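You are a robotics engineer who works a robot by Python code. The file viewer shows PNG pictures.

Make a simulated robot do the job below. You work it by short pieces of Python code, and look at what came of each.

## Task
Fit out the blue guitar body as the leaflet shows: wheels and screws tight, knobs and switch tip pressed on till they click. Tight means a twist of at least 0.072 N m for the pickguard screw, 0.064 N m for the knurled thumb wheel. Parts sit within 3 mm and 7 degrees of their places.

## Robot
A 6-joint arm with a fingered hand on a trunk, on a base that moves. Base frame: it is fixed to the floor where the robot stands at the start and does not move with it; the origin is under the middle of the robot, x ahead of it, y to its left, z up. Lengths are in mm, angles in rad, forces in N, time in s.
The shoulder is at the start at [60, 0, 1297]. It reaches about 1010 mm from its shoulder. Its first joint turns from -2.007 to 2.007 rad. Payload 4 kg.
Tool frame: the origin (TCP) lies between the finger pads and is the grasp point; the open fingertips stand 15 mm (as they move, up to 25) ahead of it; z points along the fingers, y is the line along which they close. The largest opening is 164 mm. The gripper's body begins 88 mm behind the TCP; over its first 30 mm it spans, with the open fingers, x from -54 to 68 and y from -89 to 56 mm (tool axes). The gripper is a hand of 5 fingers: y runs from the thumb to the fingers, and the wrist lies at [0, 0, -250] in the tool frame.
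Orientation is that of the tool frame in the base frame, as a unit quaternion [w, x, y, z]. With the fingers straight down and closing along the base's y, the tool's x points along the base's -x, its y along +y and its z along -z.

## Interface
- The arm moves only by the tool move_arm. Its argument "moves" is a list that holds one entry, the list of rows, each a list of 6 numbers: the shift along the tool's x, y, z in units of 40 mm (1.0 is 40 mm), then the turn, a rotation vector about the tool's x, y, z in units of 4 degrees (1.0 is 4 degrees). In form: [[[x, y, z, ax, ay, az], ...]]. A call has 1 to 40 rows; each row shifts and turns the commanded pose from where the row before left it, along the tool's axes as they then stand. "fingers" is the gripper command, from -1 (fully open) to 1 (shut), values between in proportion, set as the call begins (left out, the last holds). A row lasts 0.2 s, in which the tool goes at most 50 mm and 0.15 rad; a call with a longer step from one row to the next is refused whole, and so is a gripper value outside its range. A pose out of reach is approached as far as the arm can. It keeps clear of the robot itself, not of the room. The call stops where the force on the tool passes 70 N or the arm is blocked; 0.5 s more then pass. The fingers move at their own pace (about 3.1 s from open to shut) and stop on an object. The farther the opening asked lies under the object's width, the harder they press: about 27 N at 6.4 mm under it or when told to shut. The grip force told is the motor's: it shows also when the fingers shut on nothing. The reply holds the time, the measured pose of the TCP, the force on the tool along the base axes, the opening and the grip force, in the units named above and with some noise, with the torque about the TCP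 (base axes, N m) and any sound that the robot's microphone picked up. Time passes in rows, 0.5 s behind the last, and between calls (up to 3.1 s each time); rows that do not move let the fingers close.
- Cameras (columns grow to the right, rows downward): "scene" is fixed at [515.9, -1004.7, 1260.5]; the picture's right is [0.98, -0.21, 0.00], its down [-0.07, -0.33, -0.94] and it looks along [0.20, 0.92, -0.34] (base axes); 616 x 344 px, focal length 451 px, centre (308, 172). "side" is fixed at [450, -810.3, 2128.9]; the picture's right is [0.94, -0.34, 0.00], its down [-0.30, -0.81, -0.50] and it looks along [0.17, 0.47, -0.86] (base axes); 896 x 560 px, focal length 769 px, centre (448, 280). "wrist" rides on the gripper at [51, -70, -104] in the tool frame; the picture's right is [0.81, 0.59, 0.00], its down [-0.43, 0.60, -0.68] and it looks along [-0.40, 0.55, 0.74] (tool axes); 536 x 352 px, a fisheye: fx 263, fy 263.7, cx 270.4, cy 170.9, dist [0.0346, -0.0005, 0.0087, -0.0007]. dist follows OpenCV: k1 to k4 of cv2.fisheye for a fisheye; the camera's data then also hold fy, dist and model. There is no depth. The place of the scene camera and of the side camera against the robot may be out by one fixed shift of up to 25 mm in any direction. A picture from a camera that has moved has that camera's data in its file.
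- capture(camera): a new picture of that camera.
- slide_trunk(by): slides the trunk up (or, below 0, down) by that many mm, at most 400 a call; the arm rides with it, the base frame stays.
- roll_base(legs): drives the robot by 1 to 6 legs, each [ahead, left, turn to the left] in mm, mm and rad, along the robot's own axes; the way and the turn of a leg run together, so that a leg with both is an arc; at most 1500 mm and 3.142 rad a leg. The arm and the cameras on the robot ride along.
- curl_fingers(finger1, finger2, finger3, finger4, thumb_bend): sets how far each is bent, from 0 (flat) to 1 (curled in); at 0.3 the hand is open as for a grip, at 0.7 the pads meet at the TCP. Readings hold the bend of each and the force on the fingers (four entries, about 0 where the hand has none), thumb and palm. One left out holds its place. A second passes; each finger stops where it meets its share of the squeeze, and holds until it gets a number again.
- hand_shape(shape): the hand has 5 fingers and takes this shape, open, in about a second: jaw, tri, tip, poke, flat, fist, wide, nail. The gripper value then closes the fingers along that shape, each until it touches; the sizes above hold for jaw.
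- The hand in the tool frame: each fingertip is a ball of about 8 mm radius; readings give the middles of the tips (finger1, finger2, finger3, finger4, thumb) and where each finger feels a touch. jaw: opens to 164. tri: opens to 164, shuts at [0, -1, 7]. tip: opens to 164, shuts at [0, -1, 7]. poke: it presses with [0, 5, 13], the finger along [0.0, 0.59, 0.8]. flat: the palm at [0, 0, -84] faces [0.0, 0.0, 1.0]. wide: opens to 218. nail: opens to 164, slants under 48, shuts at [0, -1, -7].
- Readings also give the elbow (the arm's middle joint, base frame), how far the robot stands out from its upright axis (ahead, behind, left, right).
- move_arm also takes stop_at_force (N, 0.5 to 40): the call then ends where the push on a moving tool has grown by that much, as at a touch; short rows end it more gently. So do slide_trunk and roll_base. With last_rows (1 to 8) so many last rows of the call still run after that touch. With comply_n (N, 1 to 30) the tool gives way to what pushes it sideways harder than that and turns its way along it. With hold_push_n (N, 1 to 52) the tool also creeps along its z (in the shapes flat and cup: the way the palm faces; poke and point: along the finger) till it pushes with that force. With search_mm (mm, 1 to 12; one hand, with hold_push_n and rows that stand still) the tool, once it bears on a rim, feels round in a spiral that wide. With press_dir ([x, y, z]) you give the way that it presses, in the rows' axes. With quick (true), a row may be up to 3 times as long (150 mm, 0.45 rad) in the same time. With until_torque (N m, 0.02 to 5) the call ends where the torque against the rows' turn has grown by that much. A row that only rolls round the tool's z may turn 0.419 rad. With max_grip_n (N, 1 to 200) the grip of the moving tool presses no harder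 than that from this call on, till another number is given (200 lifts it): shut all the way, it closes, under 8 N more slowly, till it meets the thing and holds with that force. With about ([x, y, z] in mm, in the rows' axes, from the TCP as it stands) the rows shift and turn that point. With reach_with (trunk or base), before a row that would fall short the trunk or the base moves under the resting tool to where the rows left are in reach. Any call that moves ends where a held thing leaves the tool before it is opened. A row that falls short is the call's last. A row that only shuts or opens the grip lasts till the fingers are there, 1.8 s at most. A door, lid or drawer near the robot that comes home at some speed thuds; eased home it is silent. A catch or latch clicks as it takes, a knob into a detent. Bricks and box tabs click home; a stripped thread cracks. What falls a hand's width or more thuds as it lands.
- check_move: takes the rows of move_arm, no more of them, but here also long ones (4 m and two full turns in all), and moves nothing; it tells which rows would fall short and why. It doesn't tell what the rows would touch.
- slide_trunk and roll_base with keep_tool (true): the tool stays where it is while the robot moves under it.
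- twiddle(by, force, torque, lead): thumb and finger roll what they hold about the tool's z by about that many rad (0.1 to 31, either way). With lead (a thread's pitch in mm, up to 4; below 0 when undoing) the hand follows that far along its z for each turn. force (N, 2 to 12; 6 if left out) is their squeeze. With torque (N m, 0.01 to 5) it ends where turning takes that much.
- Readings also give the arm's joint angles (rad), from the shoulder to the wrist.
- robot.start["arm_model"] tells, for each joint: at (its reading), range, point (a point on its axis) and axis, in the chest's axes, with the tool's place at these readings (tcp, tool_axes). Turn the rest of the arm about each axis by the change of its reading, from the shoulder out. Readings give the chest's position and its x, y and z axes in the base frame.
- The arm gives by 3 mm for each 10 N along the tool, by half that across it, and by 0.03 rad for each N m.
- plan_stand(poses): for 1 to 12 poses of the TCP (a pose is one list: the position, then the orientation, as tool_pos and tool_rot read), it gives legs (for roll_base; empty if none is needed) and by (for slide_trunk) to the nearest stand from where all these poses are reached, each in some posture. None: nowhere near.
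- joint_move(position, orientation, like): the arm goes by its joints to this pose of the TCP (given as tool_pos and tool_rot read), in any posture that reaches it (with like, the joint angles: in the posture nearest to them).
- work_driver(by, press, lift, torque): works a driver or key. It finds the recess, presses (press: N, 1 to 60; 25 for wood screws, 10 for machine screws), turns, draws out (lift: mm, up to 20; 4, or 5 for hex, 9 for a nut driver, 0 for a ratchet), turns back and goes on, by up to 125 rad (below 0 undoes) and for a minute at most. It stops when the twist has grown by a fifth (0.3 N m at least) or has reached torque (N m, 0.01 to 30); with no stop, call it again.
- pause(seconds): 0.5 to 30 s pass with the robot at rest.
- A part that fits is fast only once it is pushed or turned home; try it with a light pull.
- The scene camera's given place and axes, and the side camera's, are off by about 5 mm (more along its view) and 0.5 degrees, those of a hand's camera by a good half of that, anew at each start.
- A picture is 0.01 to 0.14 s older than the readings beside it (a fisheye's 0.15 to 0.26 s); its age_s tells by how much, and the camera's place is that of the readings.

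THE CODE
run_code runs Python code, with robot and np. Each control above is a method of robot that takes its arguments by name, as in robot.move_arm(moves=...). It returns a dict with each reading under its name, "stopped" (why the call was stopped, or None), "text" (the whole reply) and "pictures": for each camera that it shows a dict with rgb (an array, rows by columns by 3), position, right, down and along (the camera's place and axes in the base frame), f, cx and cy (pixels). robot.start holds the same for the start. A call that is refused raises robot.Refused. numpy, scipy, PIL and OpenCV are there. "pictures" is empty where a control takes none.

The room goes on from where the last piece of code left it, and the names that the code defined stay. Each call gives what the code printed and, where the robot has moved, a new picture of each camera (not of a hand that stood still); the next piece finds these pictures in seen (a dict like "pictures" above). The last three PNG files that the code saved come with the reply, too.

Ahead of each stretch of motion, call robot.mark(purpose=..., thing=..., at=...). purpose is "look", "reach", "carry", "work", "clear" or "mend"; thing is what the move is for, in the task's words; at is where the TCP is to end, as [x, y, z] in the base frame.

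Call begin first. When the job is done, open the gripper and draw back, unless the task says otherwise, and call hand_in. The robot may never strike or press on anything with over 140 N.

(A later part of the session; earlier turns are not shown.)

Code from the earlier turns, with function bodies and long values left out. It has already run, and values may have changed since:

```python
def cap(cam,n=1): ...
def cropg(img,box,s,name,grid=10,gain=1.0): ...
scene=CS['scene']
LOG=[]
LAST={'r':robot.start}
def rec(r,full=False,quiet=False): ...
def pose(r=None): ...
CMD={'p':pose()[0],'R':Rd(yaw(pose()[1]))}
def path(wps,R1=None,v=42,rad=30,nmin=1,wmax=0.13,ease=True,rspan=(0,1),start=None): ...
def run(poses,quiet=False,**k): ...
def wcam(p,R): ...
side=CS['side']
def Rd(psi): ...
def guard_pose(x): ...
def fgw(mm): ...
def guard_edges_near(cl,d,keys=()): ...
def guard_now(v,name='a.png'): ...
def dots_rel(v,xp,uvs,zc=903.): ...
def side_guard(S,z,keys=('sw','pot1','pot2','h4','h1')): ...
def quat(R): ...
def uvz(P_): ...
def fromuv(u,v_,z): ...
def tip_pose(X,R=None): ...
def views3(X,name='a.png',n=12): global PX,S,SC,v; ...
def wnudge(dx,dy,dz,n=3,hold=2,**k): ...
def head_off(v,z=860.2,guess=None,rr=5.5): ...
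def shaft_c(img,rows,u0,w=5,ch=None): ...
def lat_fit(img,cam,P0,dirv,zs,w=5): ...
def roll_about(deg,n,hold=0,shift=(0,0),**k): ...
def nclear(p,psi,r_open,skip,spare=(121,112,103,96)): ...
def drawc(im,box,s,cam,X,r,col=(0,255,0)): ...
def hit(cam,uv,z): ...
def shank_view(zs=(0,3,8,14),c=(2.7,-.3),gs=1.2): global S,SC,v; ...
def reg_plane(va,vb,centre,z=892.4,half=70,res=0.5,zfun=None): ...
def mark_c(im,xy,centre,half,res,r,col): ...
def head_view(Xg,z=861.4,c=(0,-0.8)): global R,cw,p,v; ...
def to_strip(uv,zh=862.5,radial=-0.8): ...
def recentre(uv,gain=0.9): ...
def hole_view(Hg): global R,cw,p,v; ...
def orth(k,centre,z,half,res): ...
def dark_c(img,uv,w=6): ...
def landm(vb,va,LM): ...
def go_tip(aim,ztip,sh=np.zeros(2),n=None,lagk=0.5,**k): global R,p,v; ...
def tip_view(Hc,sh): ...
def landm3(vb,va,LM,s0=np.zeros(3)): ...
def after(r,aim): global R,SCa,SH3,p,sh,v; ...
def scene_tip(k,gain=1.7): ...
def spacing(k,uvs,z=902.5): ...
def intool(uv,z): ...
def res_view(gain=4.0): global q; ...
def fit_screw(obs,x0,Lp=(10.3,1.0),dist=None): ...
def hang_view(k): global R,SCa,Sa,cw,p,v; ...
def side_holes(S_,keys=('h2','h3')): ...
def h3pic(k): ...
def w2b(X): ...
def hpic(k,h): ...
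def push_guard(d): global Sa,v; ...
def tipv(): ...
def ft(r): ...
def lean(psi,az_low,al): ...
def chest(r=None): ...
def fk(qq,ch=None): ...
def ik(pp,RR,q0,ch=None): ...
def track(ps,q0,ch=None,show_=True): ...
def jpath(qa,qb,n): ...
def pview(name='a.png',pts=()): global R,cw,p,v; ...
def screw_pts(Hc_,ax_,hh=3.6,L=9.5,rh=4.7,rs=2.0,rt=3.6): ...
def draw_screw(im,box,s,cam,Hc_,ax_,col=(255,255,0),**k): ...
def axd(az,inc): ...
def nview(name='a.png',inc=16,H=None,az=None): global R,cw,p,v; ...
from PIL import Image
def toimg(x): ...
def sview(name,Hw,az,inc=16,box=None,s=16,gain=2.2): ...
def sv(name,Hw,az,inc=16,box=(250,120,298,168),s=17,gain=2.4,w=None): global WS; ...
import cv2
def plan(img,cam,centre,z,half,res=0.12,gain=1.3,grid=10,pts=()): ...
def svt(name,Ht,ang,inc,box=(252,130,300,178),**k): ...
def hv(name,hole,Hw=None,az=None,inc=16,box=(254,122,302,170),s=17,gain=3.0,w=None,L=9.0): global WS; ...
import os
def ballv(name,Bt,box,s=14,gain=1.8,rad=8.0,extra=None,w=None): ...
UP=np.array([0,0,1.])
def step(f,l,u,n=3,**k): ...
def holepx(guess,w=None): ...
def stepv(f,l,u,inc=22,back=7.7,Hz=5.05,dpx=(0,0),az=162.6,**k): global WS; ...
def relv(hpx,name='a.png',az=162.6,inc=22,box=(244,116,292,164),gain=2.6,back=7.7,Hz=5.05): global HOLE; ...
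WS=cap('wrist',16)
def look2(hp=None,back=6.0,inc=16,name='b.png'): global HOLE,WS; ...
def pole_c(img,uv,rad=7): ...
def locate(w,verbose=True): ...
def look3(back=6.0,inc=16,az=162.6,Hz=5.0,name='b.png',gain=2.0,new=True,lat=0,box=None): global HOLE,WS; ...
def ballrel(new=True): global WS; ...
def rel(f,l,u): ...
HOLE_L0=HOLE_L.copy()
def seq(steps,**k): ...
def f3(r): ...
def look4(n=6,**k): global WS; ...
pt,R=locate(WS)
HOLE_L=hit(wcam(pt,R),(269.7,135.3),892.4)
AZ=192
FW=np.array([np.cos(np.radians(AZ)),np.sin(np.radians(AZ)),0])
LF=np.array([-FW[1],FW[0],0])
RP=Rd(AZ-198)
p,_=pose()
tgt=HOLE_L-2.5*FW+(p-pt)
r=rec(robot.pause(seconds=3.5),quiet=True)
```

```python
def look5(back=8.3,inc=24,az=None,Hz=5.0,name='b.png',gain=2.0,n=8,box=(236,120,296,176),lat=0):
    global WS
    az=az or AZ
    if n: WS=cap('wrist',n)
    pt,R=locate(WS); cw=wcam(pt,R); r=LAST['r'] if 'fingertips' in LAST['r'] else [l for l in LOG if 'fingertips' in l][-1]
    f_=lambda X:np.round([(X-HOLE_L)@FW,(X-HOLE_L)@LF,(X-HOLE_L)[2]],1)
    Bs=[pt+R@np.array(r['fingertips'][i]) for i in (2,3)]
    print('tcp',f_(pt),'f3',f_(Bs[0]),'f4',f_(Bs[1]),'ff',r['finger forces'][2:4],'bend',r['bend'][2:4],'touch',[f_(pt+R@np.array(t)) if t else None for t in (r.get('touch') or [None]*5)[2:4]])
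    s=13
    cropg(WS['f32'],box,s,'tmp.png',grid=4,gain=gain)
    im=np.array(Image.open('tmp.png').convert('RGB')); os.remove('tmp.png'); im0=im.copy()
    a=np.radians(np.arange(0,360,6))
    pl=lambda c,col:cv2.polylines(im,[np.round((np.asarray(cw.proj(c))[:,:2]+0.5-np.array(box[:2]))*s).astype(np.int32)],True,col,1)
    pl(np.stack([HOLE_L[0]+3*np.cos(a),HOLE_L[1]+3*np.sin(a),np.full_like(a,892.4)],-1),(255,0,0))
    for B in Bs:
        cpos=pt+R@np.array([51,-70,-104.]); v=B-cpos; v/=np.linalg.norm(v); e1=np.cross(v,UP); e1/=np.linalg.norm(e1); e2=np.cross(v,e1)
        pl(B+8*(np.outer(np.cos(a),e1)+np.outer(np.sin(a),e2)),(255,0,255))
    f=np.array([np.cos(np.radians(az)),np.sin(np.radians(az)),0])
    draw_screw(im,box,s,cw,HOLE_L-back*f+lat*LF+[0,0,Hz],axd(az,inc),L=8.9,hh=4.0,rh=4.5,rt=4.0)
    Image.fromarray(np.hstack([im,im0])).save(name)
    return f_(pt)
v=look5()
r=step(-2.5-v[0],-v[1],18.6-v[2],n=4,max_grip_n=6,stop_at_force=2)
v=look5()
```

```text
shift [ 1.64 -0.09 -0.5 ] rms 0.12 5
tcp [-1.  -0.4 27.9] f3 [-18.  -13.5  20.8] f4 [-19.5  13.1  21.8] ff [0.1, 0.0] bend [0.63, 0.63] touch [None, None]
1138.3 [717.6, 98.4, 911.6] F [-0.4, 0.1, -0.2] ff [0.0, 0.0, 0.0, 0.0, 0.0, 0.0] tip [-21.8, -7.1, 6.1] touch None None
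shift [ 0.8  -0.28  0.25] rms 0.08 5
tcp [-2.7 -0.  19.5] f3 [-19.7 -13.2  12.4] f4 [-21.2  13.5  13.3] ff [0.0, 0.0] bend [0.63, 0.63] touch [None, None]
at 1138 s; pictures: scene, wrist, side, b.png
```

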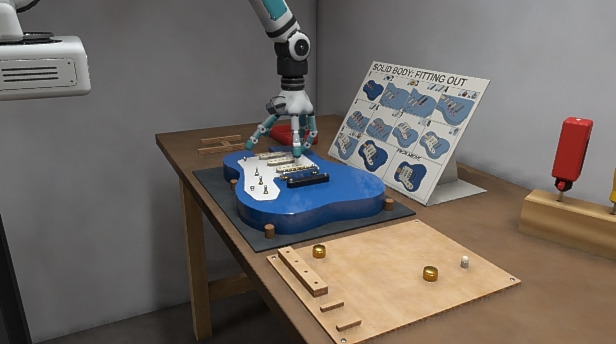

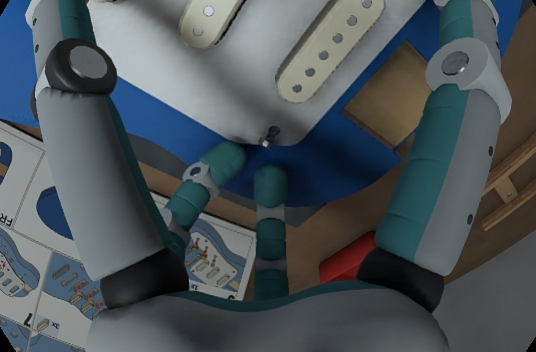

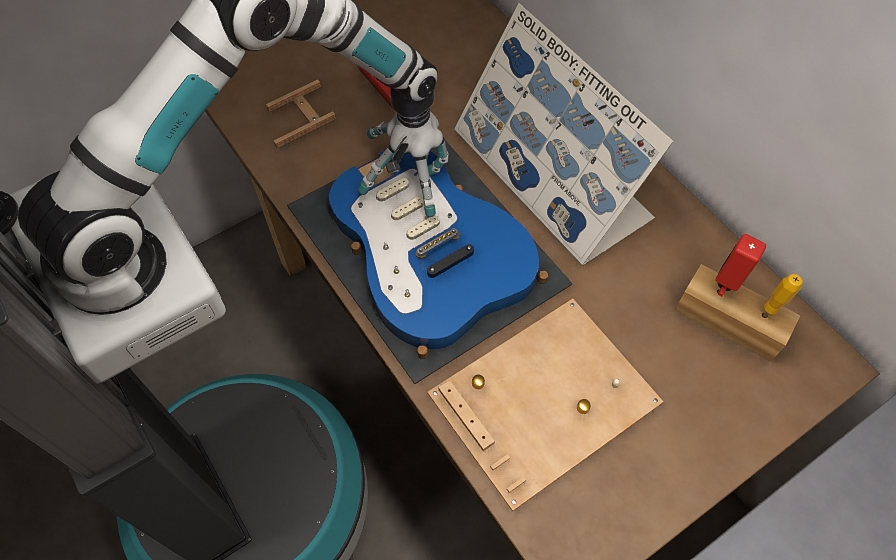

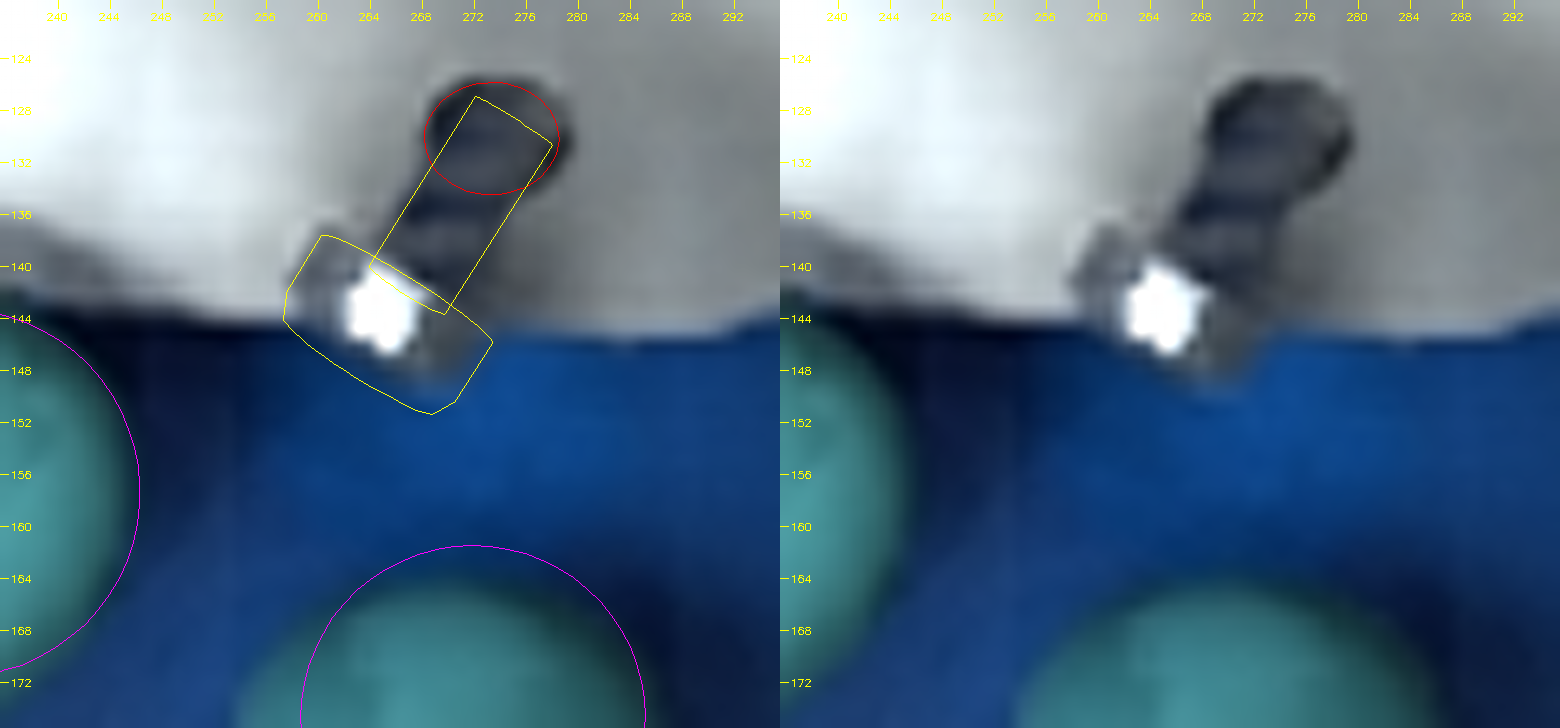

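```python
robot.mark(purpose='work',thing='pickguard screw',at=[716.0,98.0,915.0])
r=step(0,0,-1.3,n=2)
r=rec(robot.curl_fingers(finger3=0.70,finger4=0.70),quiet=True)
v=look5(n=4)
r=rec(robot.pause(seconds=0.5),quiet=True)
v=look5(n=6)
```

```text
1138.8 [718.5, 97.2, 910.7] F [0.0, -0.4, 0.5] ff [0.1, 0.0, 0.0, 0.1, 0.0, 0.0] tip [-21.8, -7.1, 6.1] touch None None
shift [ 0.62  0.88 -0.78] rms 0.16 5
tcp [-3.4  0.2 17.8] f3 [-18.4 -10.1  11.1] f4 [-17.7  10.1  11.4] ff [0.0, 0.0] bend [0.65, 0.65] touch [None, None]
shift [ 0.62  0.88 -0.82] rms 0.15 5
tcp [-3.4  0.2 17.8] f3 [-17.   -9.   10.4] f4 [-15.1   8.7  10.5] ff [0.0, 0.0] bend [0.66, 0.67] touch [None, None]
at 1141 s; pictures: scene, wrist, side, b.png
```

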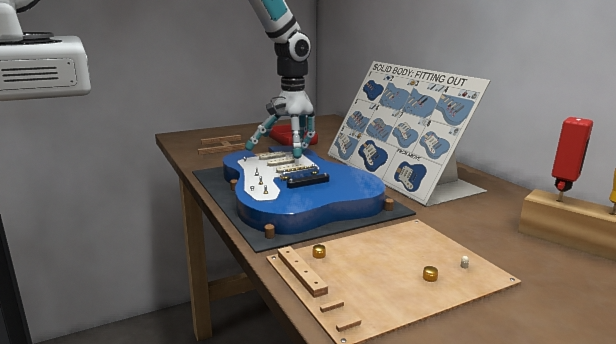

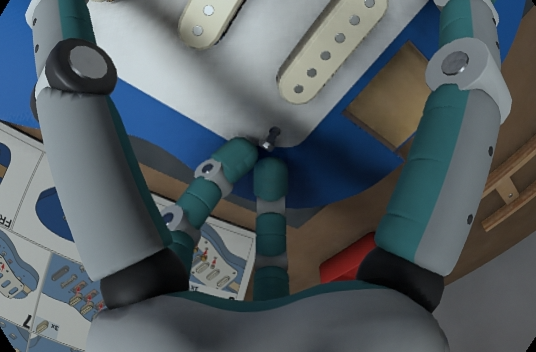

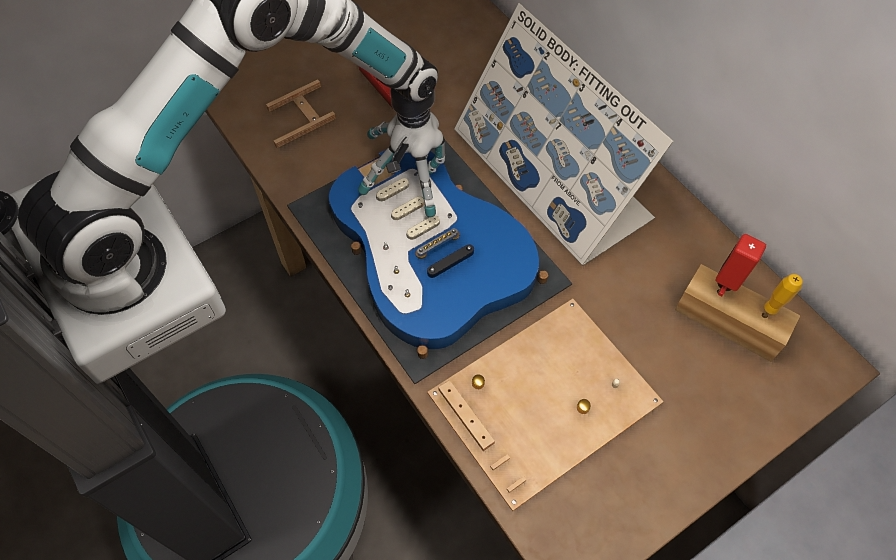

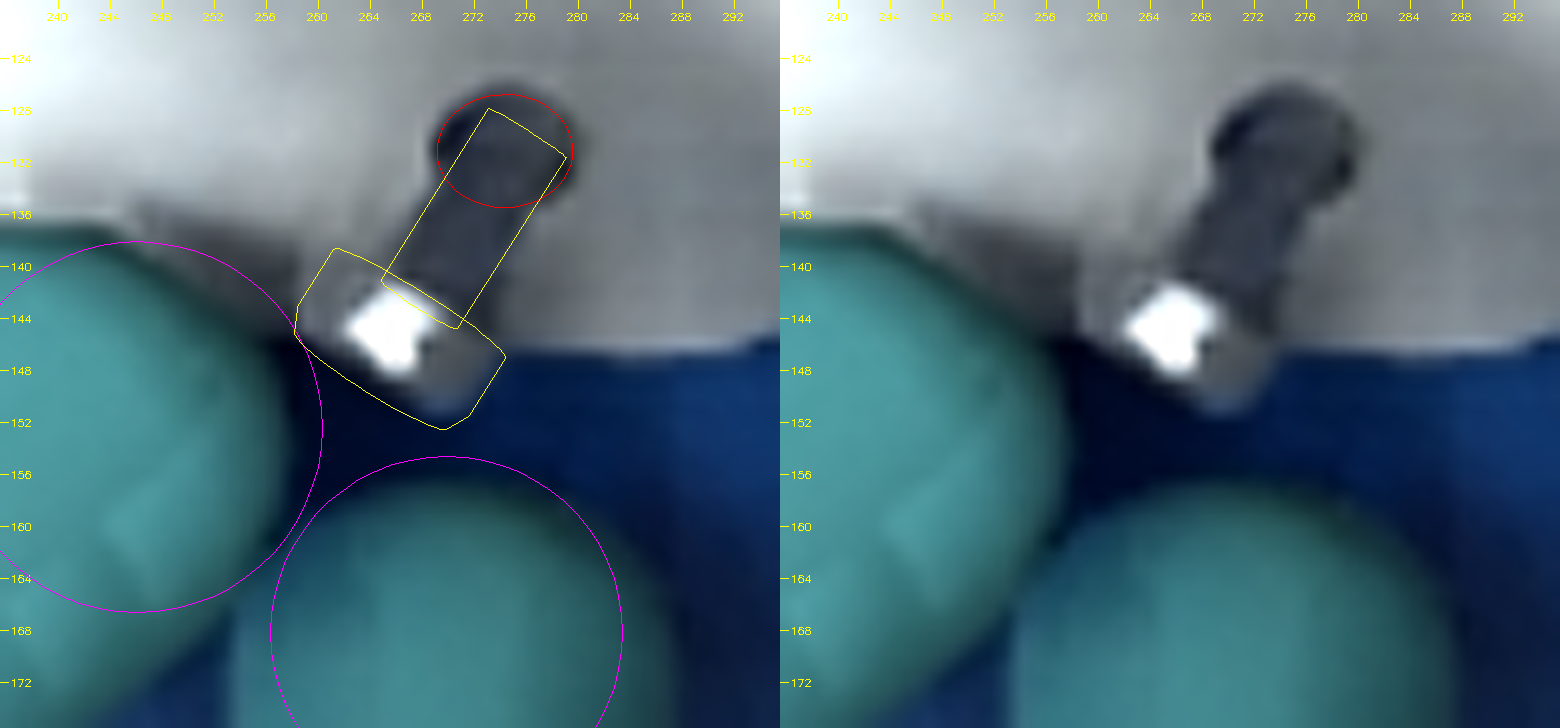

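```python
r=step(1.0,0,0,n=1)
v=look5(n=6)
```

```text
1141.3 [717.5, 97.9, 909.8] F [0.6, 0.8, 1.5] ff [0.0, 0.0, 0.9, 0.9, 0.0, 0.0] tip [-12.0, -4.1, 6.4] touch [None, None, [-4.7, 6.1, 10.6], [-8.5, -0.5, 11.2], None] None
shift [ 0.24  0.8  -0.17] rms 0.3 5
tcp [-2.2 -0.7 17.2] f3 [-14.8  -9.3  10.2] f4 [-12.4   6.8  10.8] ff [0.9, 0.9] bend [0.67, 0.67] touch [array([-8.5, -5.1,  6.6]), array([-10.1,   2.3,   6. ])]
at 1141 s; pictures: scene, wrist, side, b.png
```

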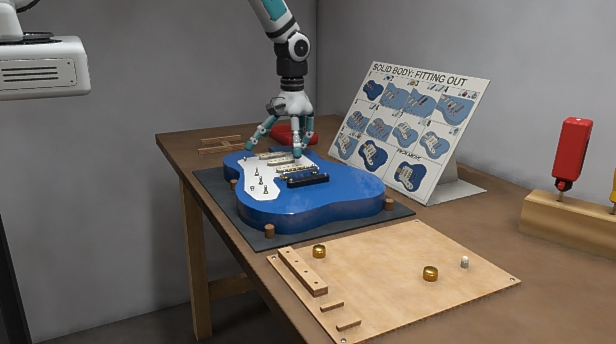

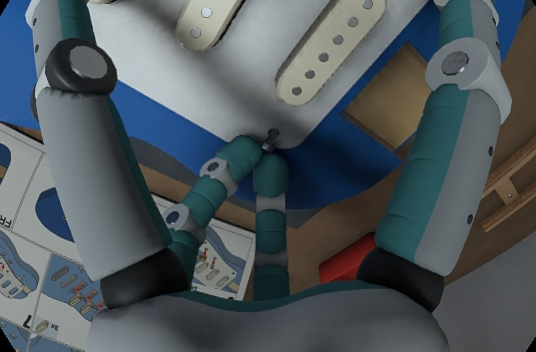

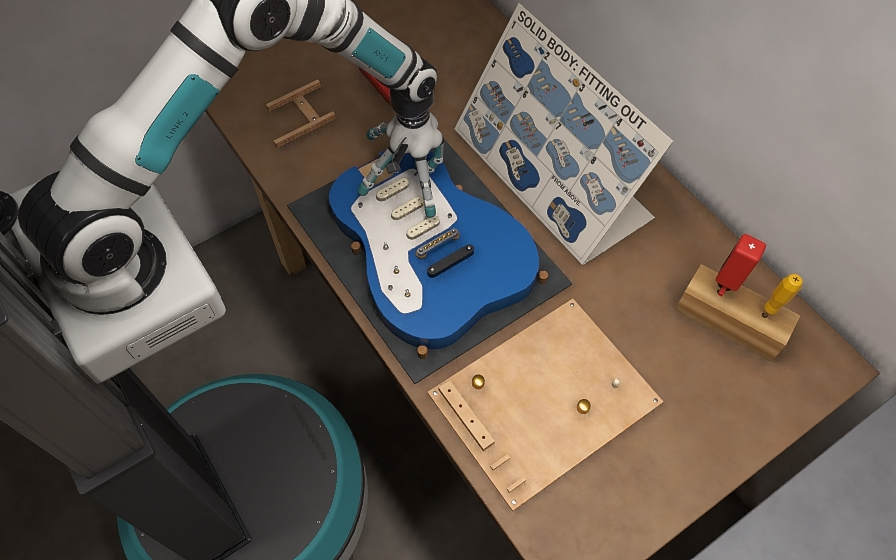

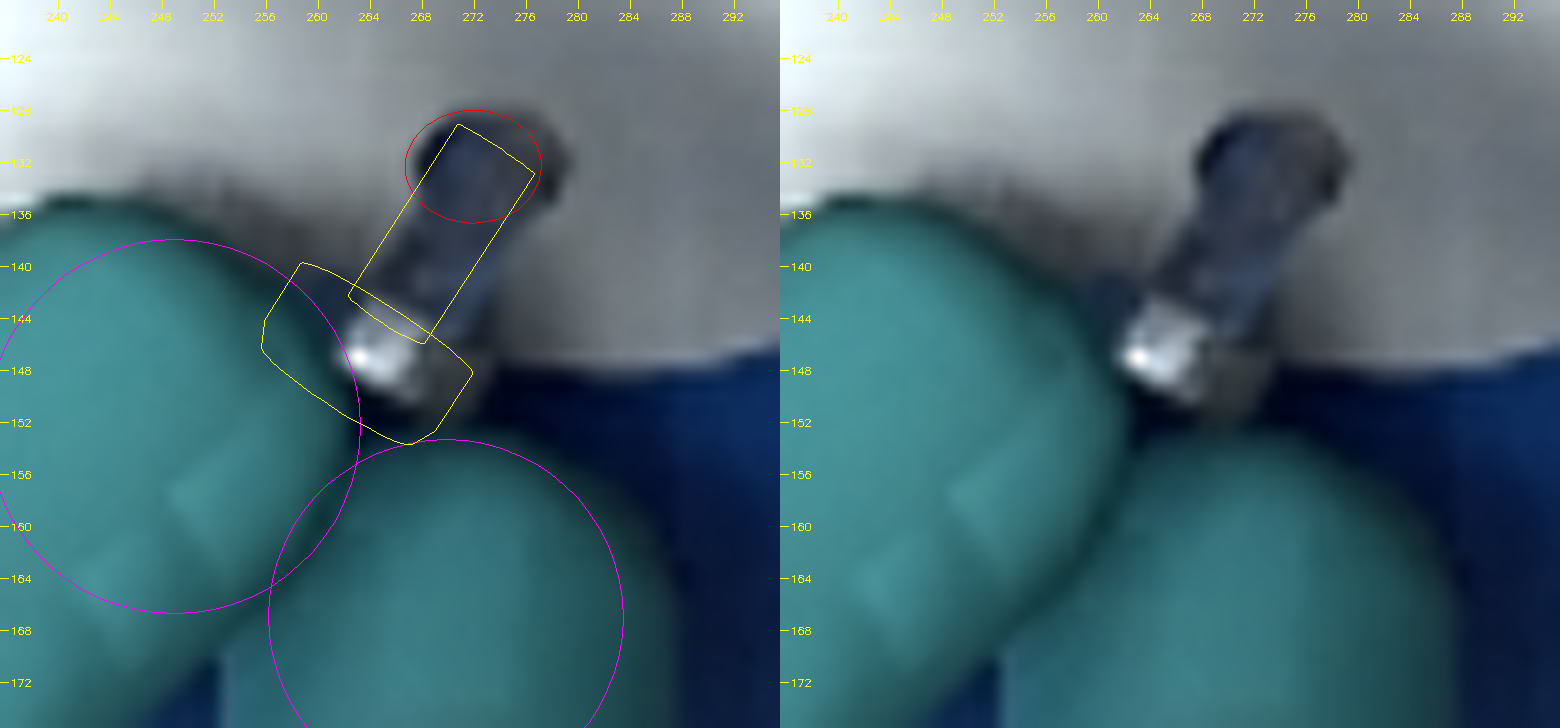

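```python
r=seq([(0.12,0.0,0.33)]*8)
v=look5(n=6,back=7.3,inc=34,Hz=6.5)
```

```text
1143.3 [716.3, 98.7, 911.5] F [2.3, 0.7, 1.0] ff [0.0, 0.0, 1.9, 1.3, 0.0, 0.0] tip [-12.6, -4.8, 8.1] touch [None, None, [-5.2, 6.3, 11.5], [-7.9, -2.0, 12.1], None] None
shift [ 0.77 -0.13  0.43] rms 0.11 5
tcp [-1.5 -0.7 19.5] f3 [-12.2  -8.6  10.6] f4 [-12.1   7.6  11.4] ff [1.9, 1.3] bend [0.66, 0.67] touch [array([-8.4, -5.2,  8. ]), array([-8.4,  3.6,  7.4])]
at 1143 s; pictures: scene, wrist, side, b.png
```

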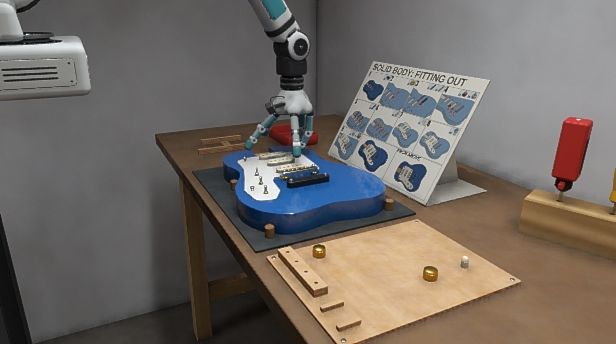

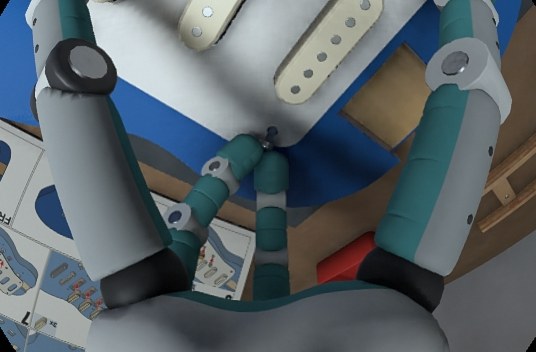

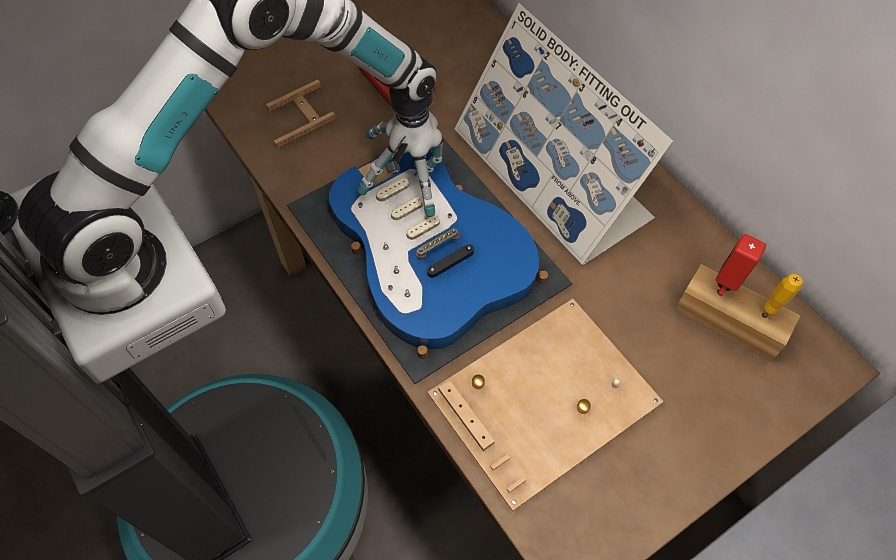

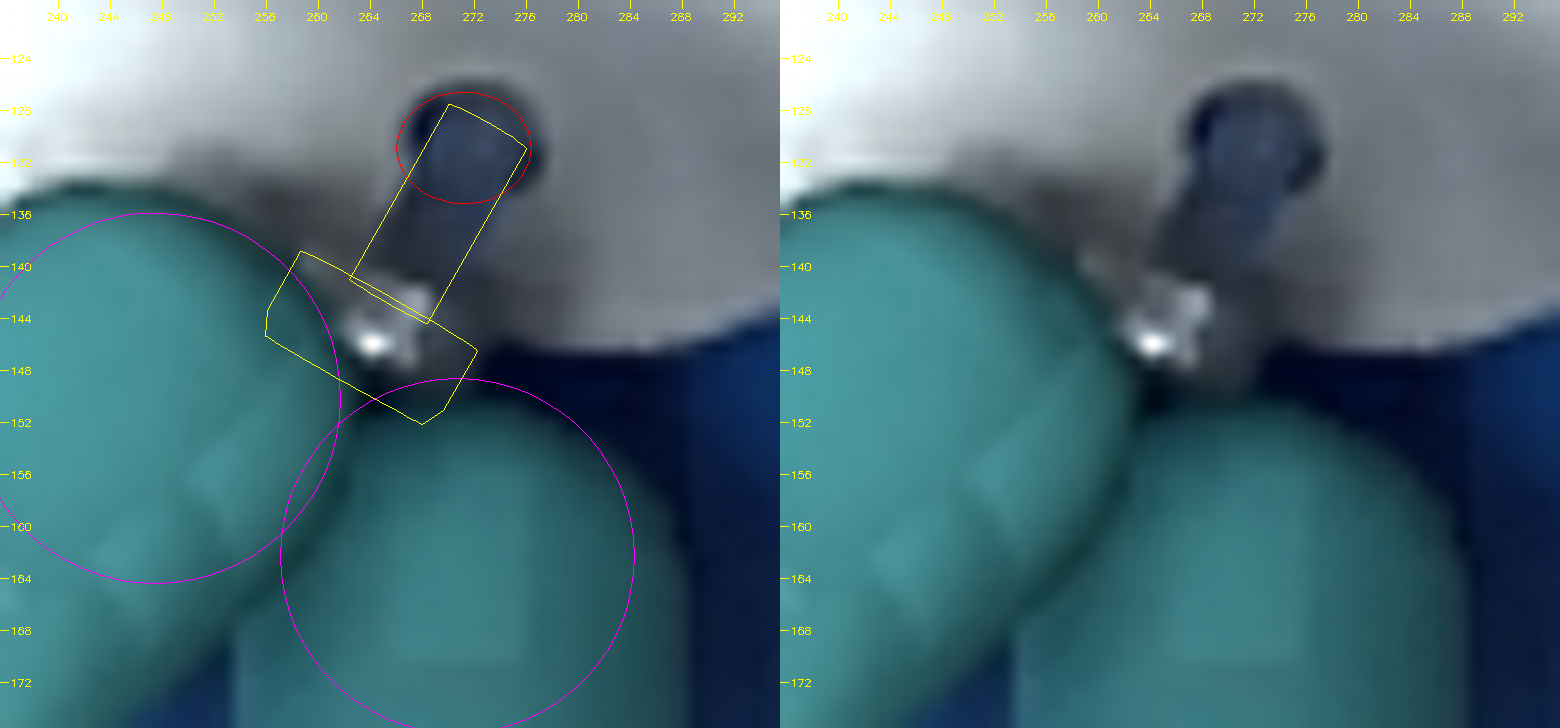

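```python
r=seq([(0.12,0.0,0.33)]*8)
v=look5(n=6,back=6.0,inc=46,Hz=8.0)
```

```text
1145.0 [714.3, 98.0, 915.6] F [1.7, 0.8, 2.2] ff [0.0, 0.0, 1.5, 2.4, 0.1, 0.0] tip [-9.9, -3.3, 8.0] touch [None, None, [-6.0, 6.8, 13.0], [-7.4, -0.2, 12.6], None] None
shift [ 1.85 -0.38 -0.87] rms 0.19 5
tcp [-0.4  0.  22.3] f3 [-11.1  -7.8  13.4] f4 [-8.9  6.1 14.3] ff [1.5, 2.4] bend [0.66, 0.68] touch [array([-8.2, -4.6,  9.3]), array([-7.4,  2.4,  9.7])]
at 1145 s; pictures: scene, wrist, side, b.png
```

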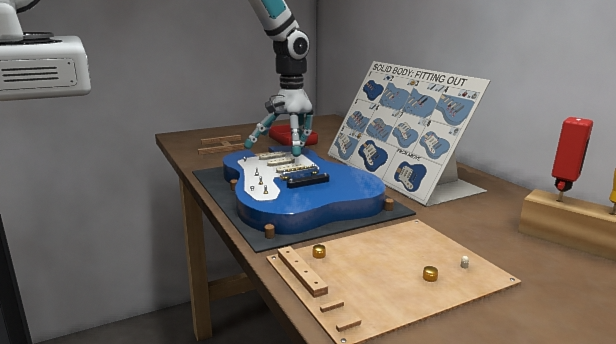

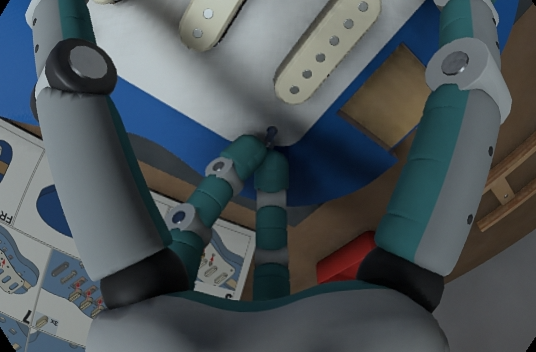

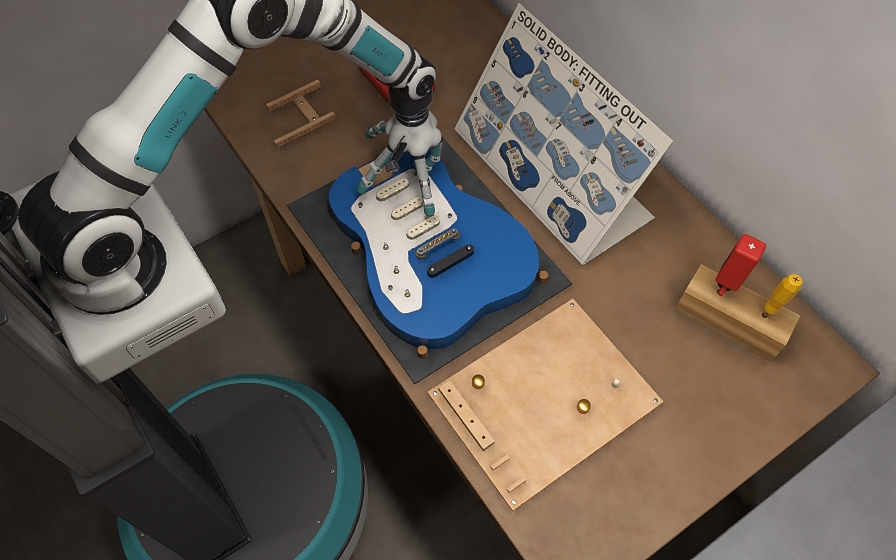

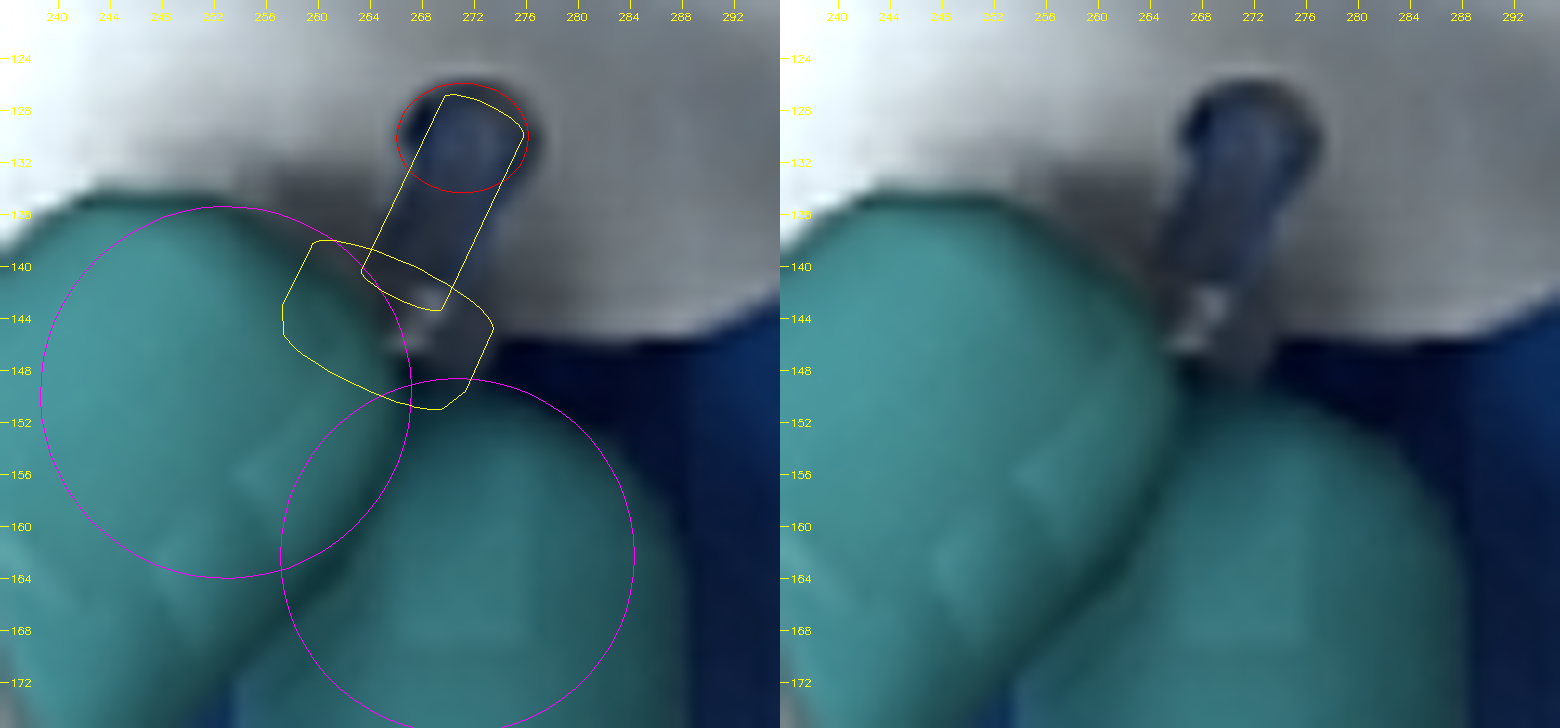

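```python
import inspect
v=look5(n=8,back=4.5,inc=44,Hz=7.5)
cropg(WS['f32'],(200,90,340,200),7,'a.png',grid=10,gain=1.8)
print(LAST['r']['text'][:1500])
```

```text
shift [ 1.86 -0.38 -0.89] rms 0.19 5
tcp [-0.4  0.  22.3] f3 [-11.1  -7.8  13.4] f4 [-8.9  6.1 14.3] ff [1.5, 2.4] bend [0.66, 0.68] touch [array([-8.2, -4.6,  9.3]), array([-7.4,  2.4,  9.7])]
t: 1145.0
tool_pos: [714.3, 98.0, 915.6]
tool_rot: [0.0, 0.048, 0.999, -0.001]
wrist_force: [1.7, 0.8, 2.2]
wrist_torque: [0.0, -0.02, -0.02]
finger_gap: 123.3
finger_force: 1.7
shape: fingers
bend: [0.01, 0.07, 0.66, 0.68, 0.0]
finger forces: [0.0, 0.0, 1.5, 2.4, 0.1, 0.0]
fingertips: [[111.0, -36.9, -10.7], [67.7, 94.2, -10.5], [-7.8, 10.7, 8.9], [-9.9, -3.3, 8.0], [-0.2, -118.2, -13.2]]
touch: [-, -, [-6.0, 6.8, 13.0], [-7.4, -0.2, 12.6], -]
joint angles: [-0.185, 0.925, 0.0, 1.614, -0.002, 0.6, -1.044]
elbow: [475.8, -13.3, 1478.6]
joints allow a turn about the tool's z of: [4.014, -1.92]
trunk travel left (down, up): [-825.0, 165.0]
robot x, y, heading: [137.4, -154.0, 0.24]
stands out: [677.0, 351.0, 315.0, 308.0]
chest position: [141.9, -150.8, 1297.3]
chest axes: [[0.9702, 0.2422, -0.0021], [-0.2422, 0.9702, -0.0012], [0.0017, 0.0017, 1.0]]
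at 1145 s; pictures: b.png, a.png
```

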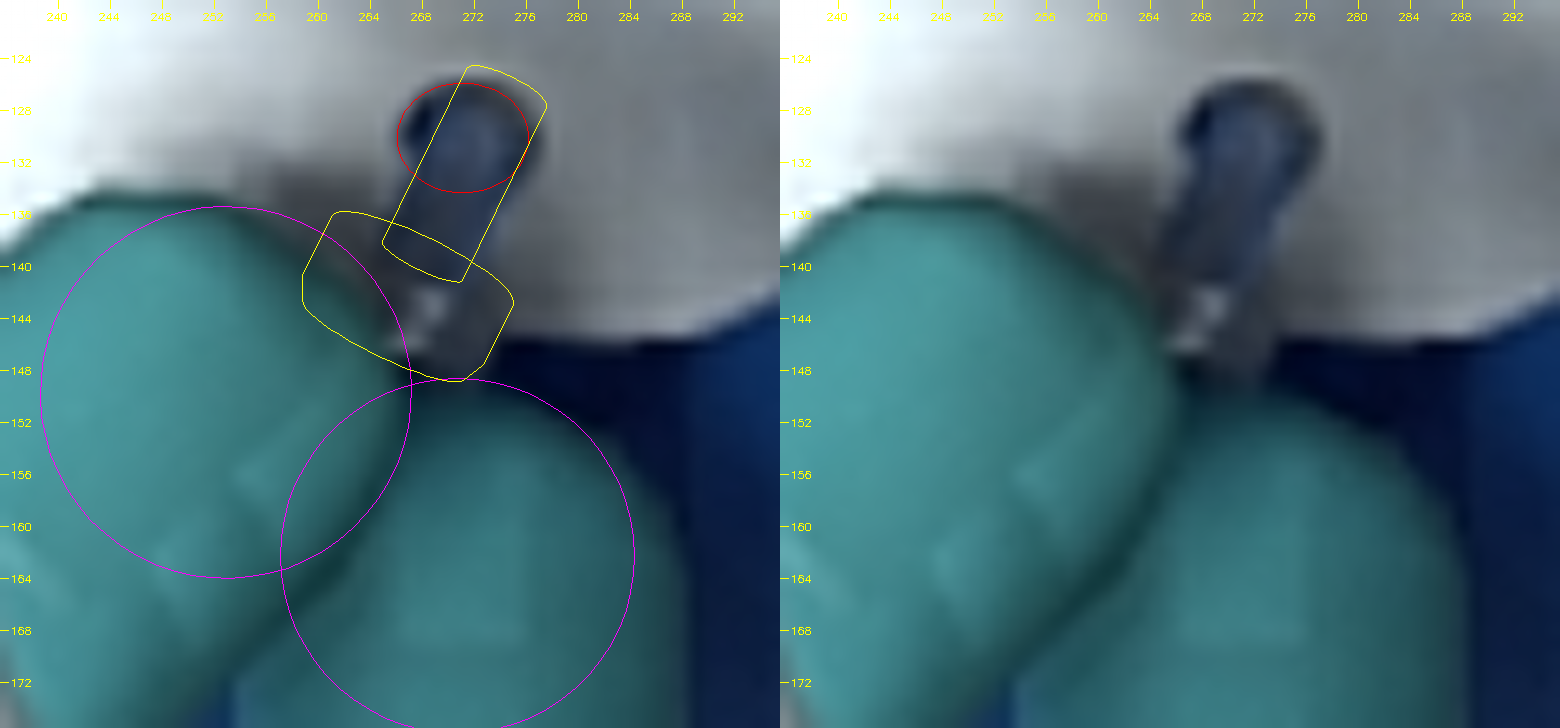

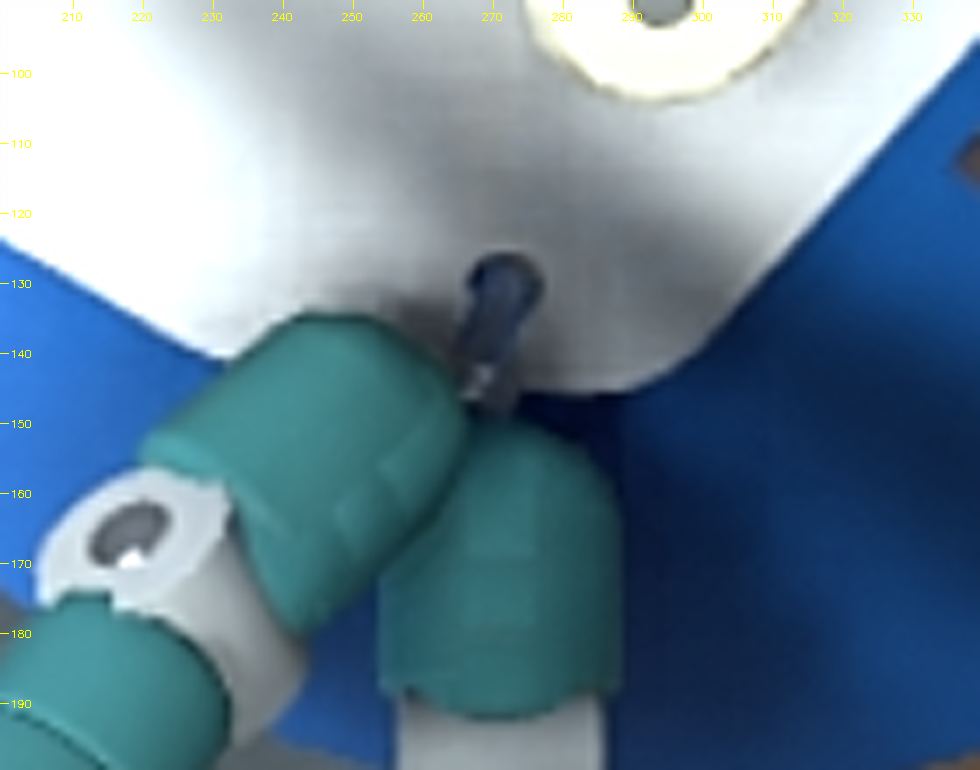

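```python
robot.mark(purpose="mend", thing="pickguard screw 4, stood up in its hole", at=[712,97.5,919])
r=seq([(0.2,0.0,0.25)]*8); v=look5(n=6,back=3.5,inc=52,Hz=8.5)
```

```text
1146.4 [712.9, 97.9, 916.7] F [0.8, -0.4, 0.6] ff [0.0, 0.0, 0.1, 0.0, 0.0, 0.1] tip [-6.3, -2.3, 6.2] touch None stopped in row 6: the held thing left the tool; the commanded pose is now the measured one
shift [ 1.75 -0.01 -0.6 ] rms 0.15 5
tcp [ 1.  -0.6 23.7] f3 [-5.8 -6.9 16.9] f4 [-4.3  3.5 17.5] ff [0.1, 0.0] bend [0.69, 0.71] touch [None, None]
at 1146 s; pictures: scene, wrist, side, b.png
```

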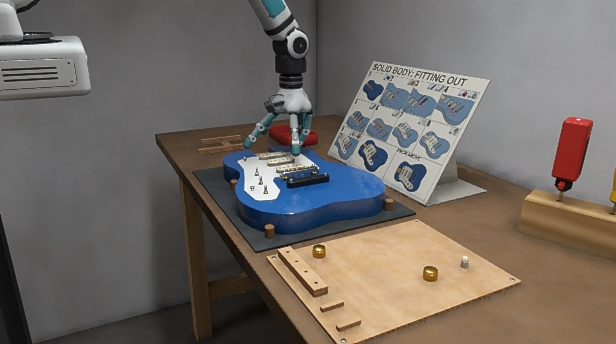

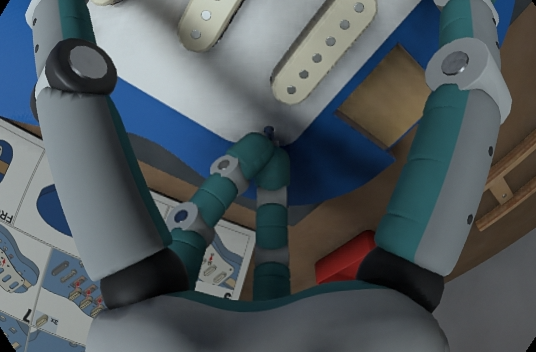

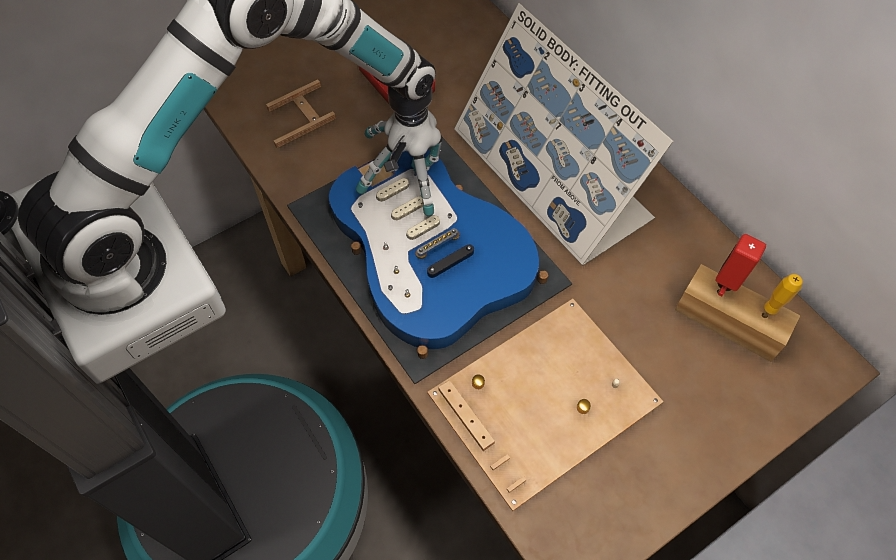

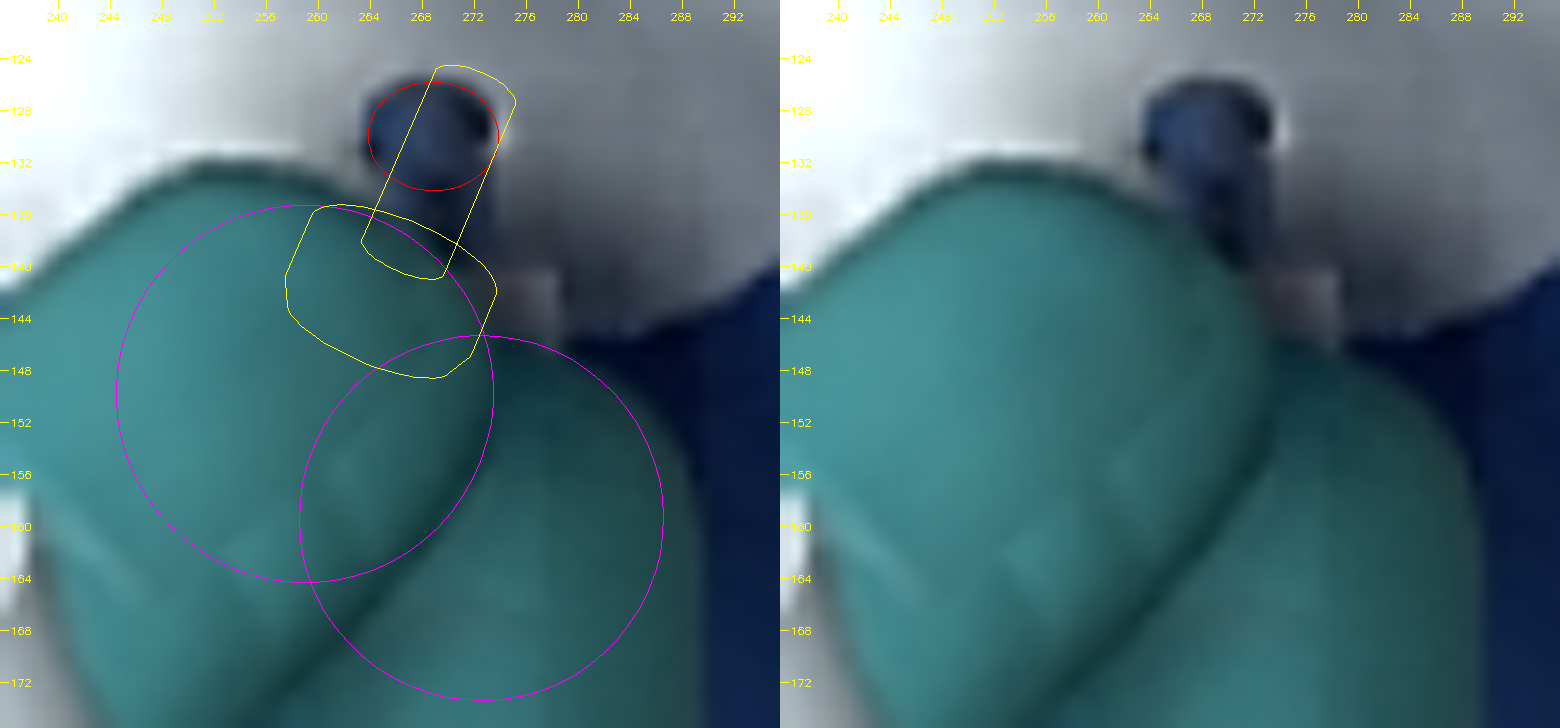

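```python
WS=cap('wrist',14)
pt,R=locate(WS); cw=wcam(pt,R)
box=(250,118,294,158); s=18
cropg(WS['f32'],box,s,'tmp.png',grid=2,gain=3.0)
im0=np.array(Image.open('tmp.png').convert('RGB')); os.remove('tmp.png')
ims=[]
for back,inc,az,Hz in ((8.0,22,215,4.6),(5,45,225,7.5)):
    im=im0.copy(); f=np.array([np.cos(np.radians(az)),np.sin(np.radians(az)),0])
    draw_screw(im,box,s,cw,HOLE_L-back*f+[0,0,Hz],axd(az,inc),L=8.9,hh=4.0,rh=4.5,rt=4.0); ims.append(im)
Image.fromarray(np.hstack([ims[0],im0])).save('a.png')
Image.fromarray(np.hstack([ims[1],im0])).save('b.png')
print(LAST['r']['text'][:900])
S=cap('side',10); Sc=cap('scene',10)
print(side.proj(HOLE_L[None]),scene.proj(HOLE_L[None]))
```

```text
shift [ 1.75  0.   -0.63] rms 0.15 5
t: 1146.4
tool_pos: [712.9, 97.9, 916.7]
tool_rot: [-0.001, 0.048, 0.999, -0.001]
wrist_force: [0.8, -0.4, 0.6]
wrist_torque: [0.0, 0.0, 0.01]
finger_gap: 123.3
finger_force: 0.1
shape: fingers
bend: [0.01, 0.07, 0.69, 0.71, 0.0]
finger forces: [0.0, 0.0, 0.1, 0.0, 0.0, 0.1]
fingertips: [[111.0, -36.9, -10.7], [67.7, 94.2, -10.5], [-4.6, 8.1, 6.8], [-6.3, -2.3, 6.2], [-0.2, -118.2, -13.2]]
joint angles: [-0.185, 0.922, 0.0, 1.62, 0.0, 0.6, -1.044]
elbow: [475.2, -13.2, 1480.6]
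joints allow a turn about the tool's z of: [4.014, -1.92]
trunk travel left (down, up): [-825.0, 165.0]
robot x, y, heading: [137.4, -154.0, 0.24]
stands out: [676.0, 351.0, 315.0, 308.0]
chest position: [141.7, -150.7, 1297.3]
chest axes: [[0.9702, 0.2422, -0.002], [-0.2422, 0.9702, -0.0013], [0.0016, 0.0017, 1.0]]
stopped in row 6: the held thing left the tool; the commanded pose is now the measured one
[[415.91 174.64]] [[292.42 153.23]]
at 1146 s; pictures: a.png, b.png
```

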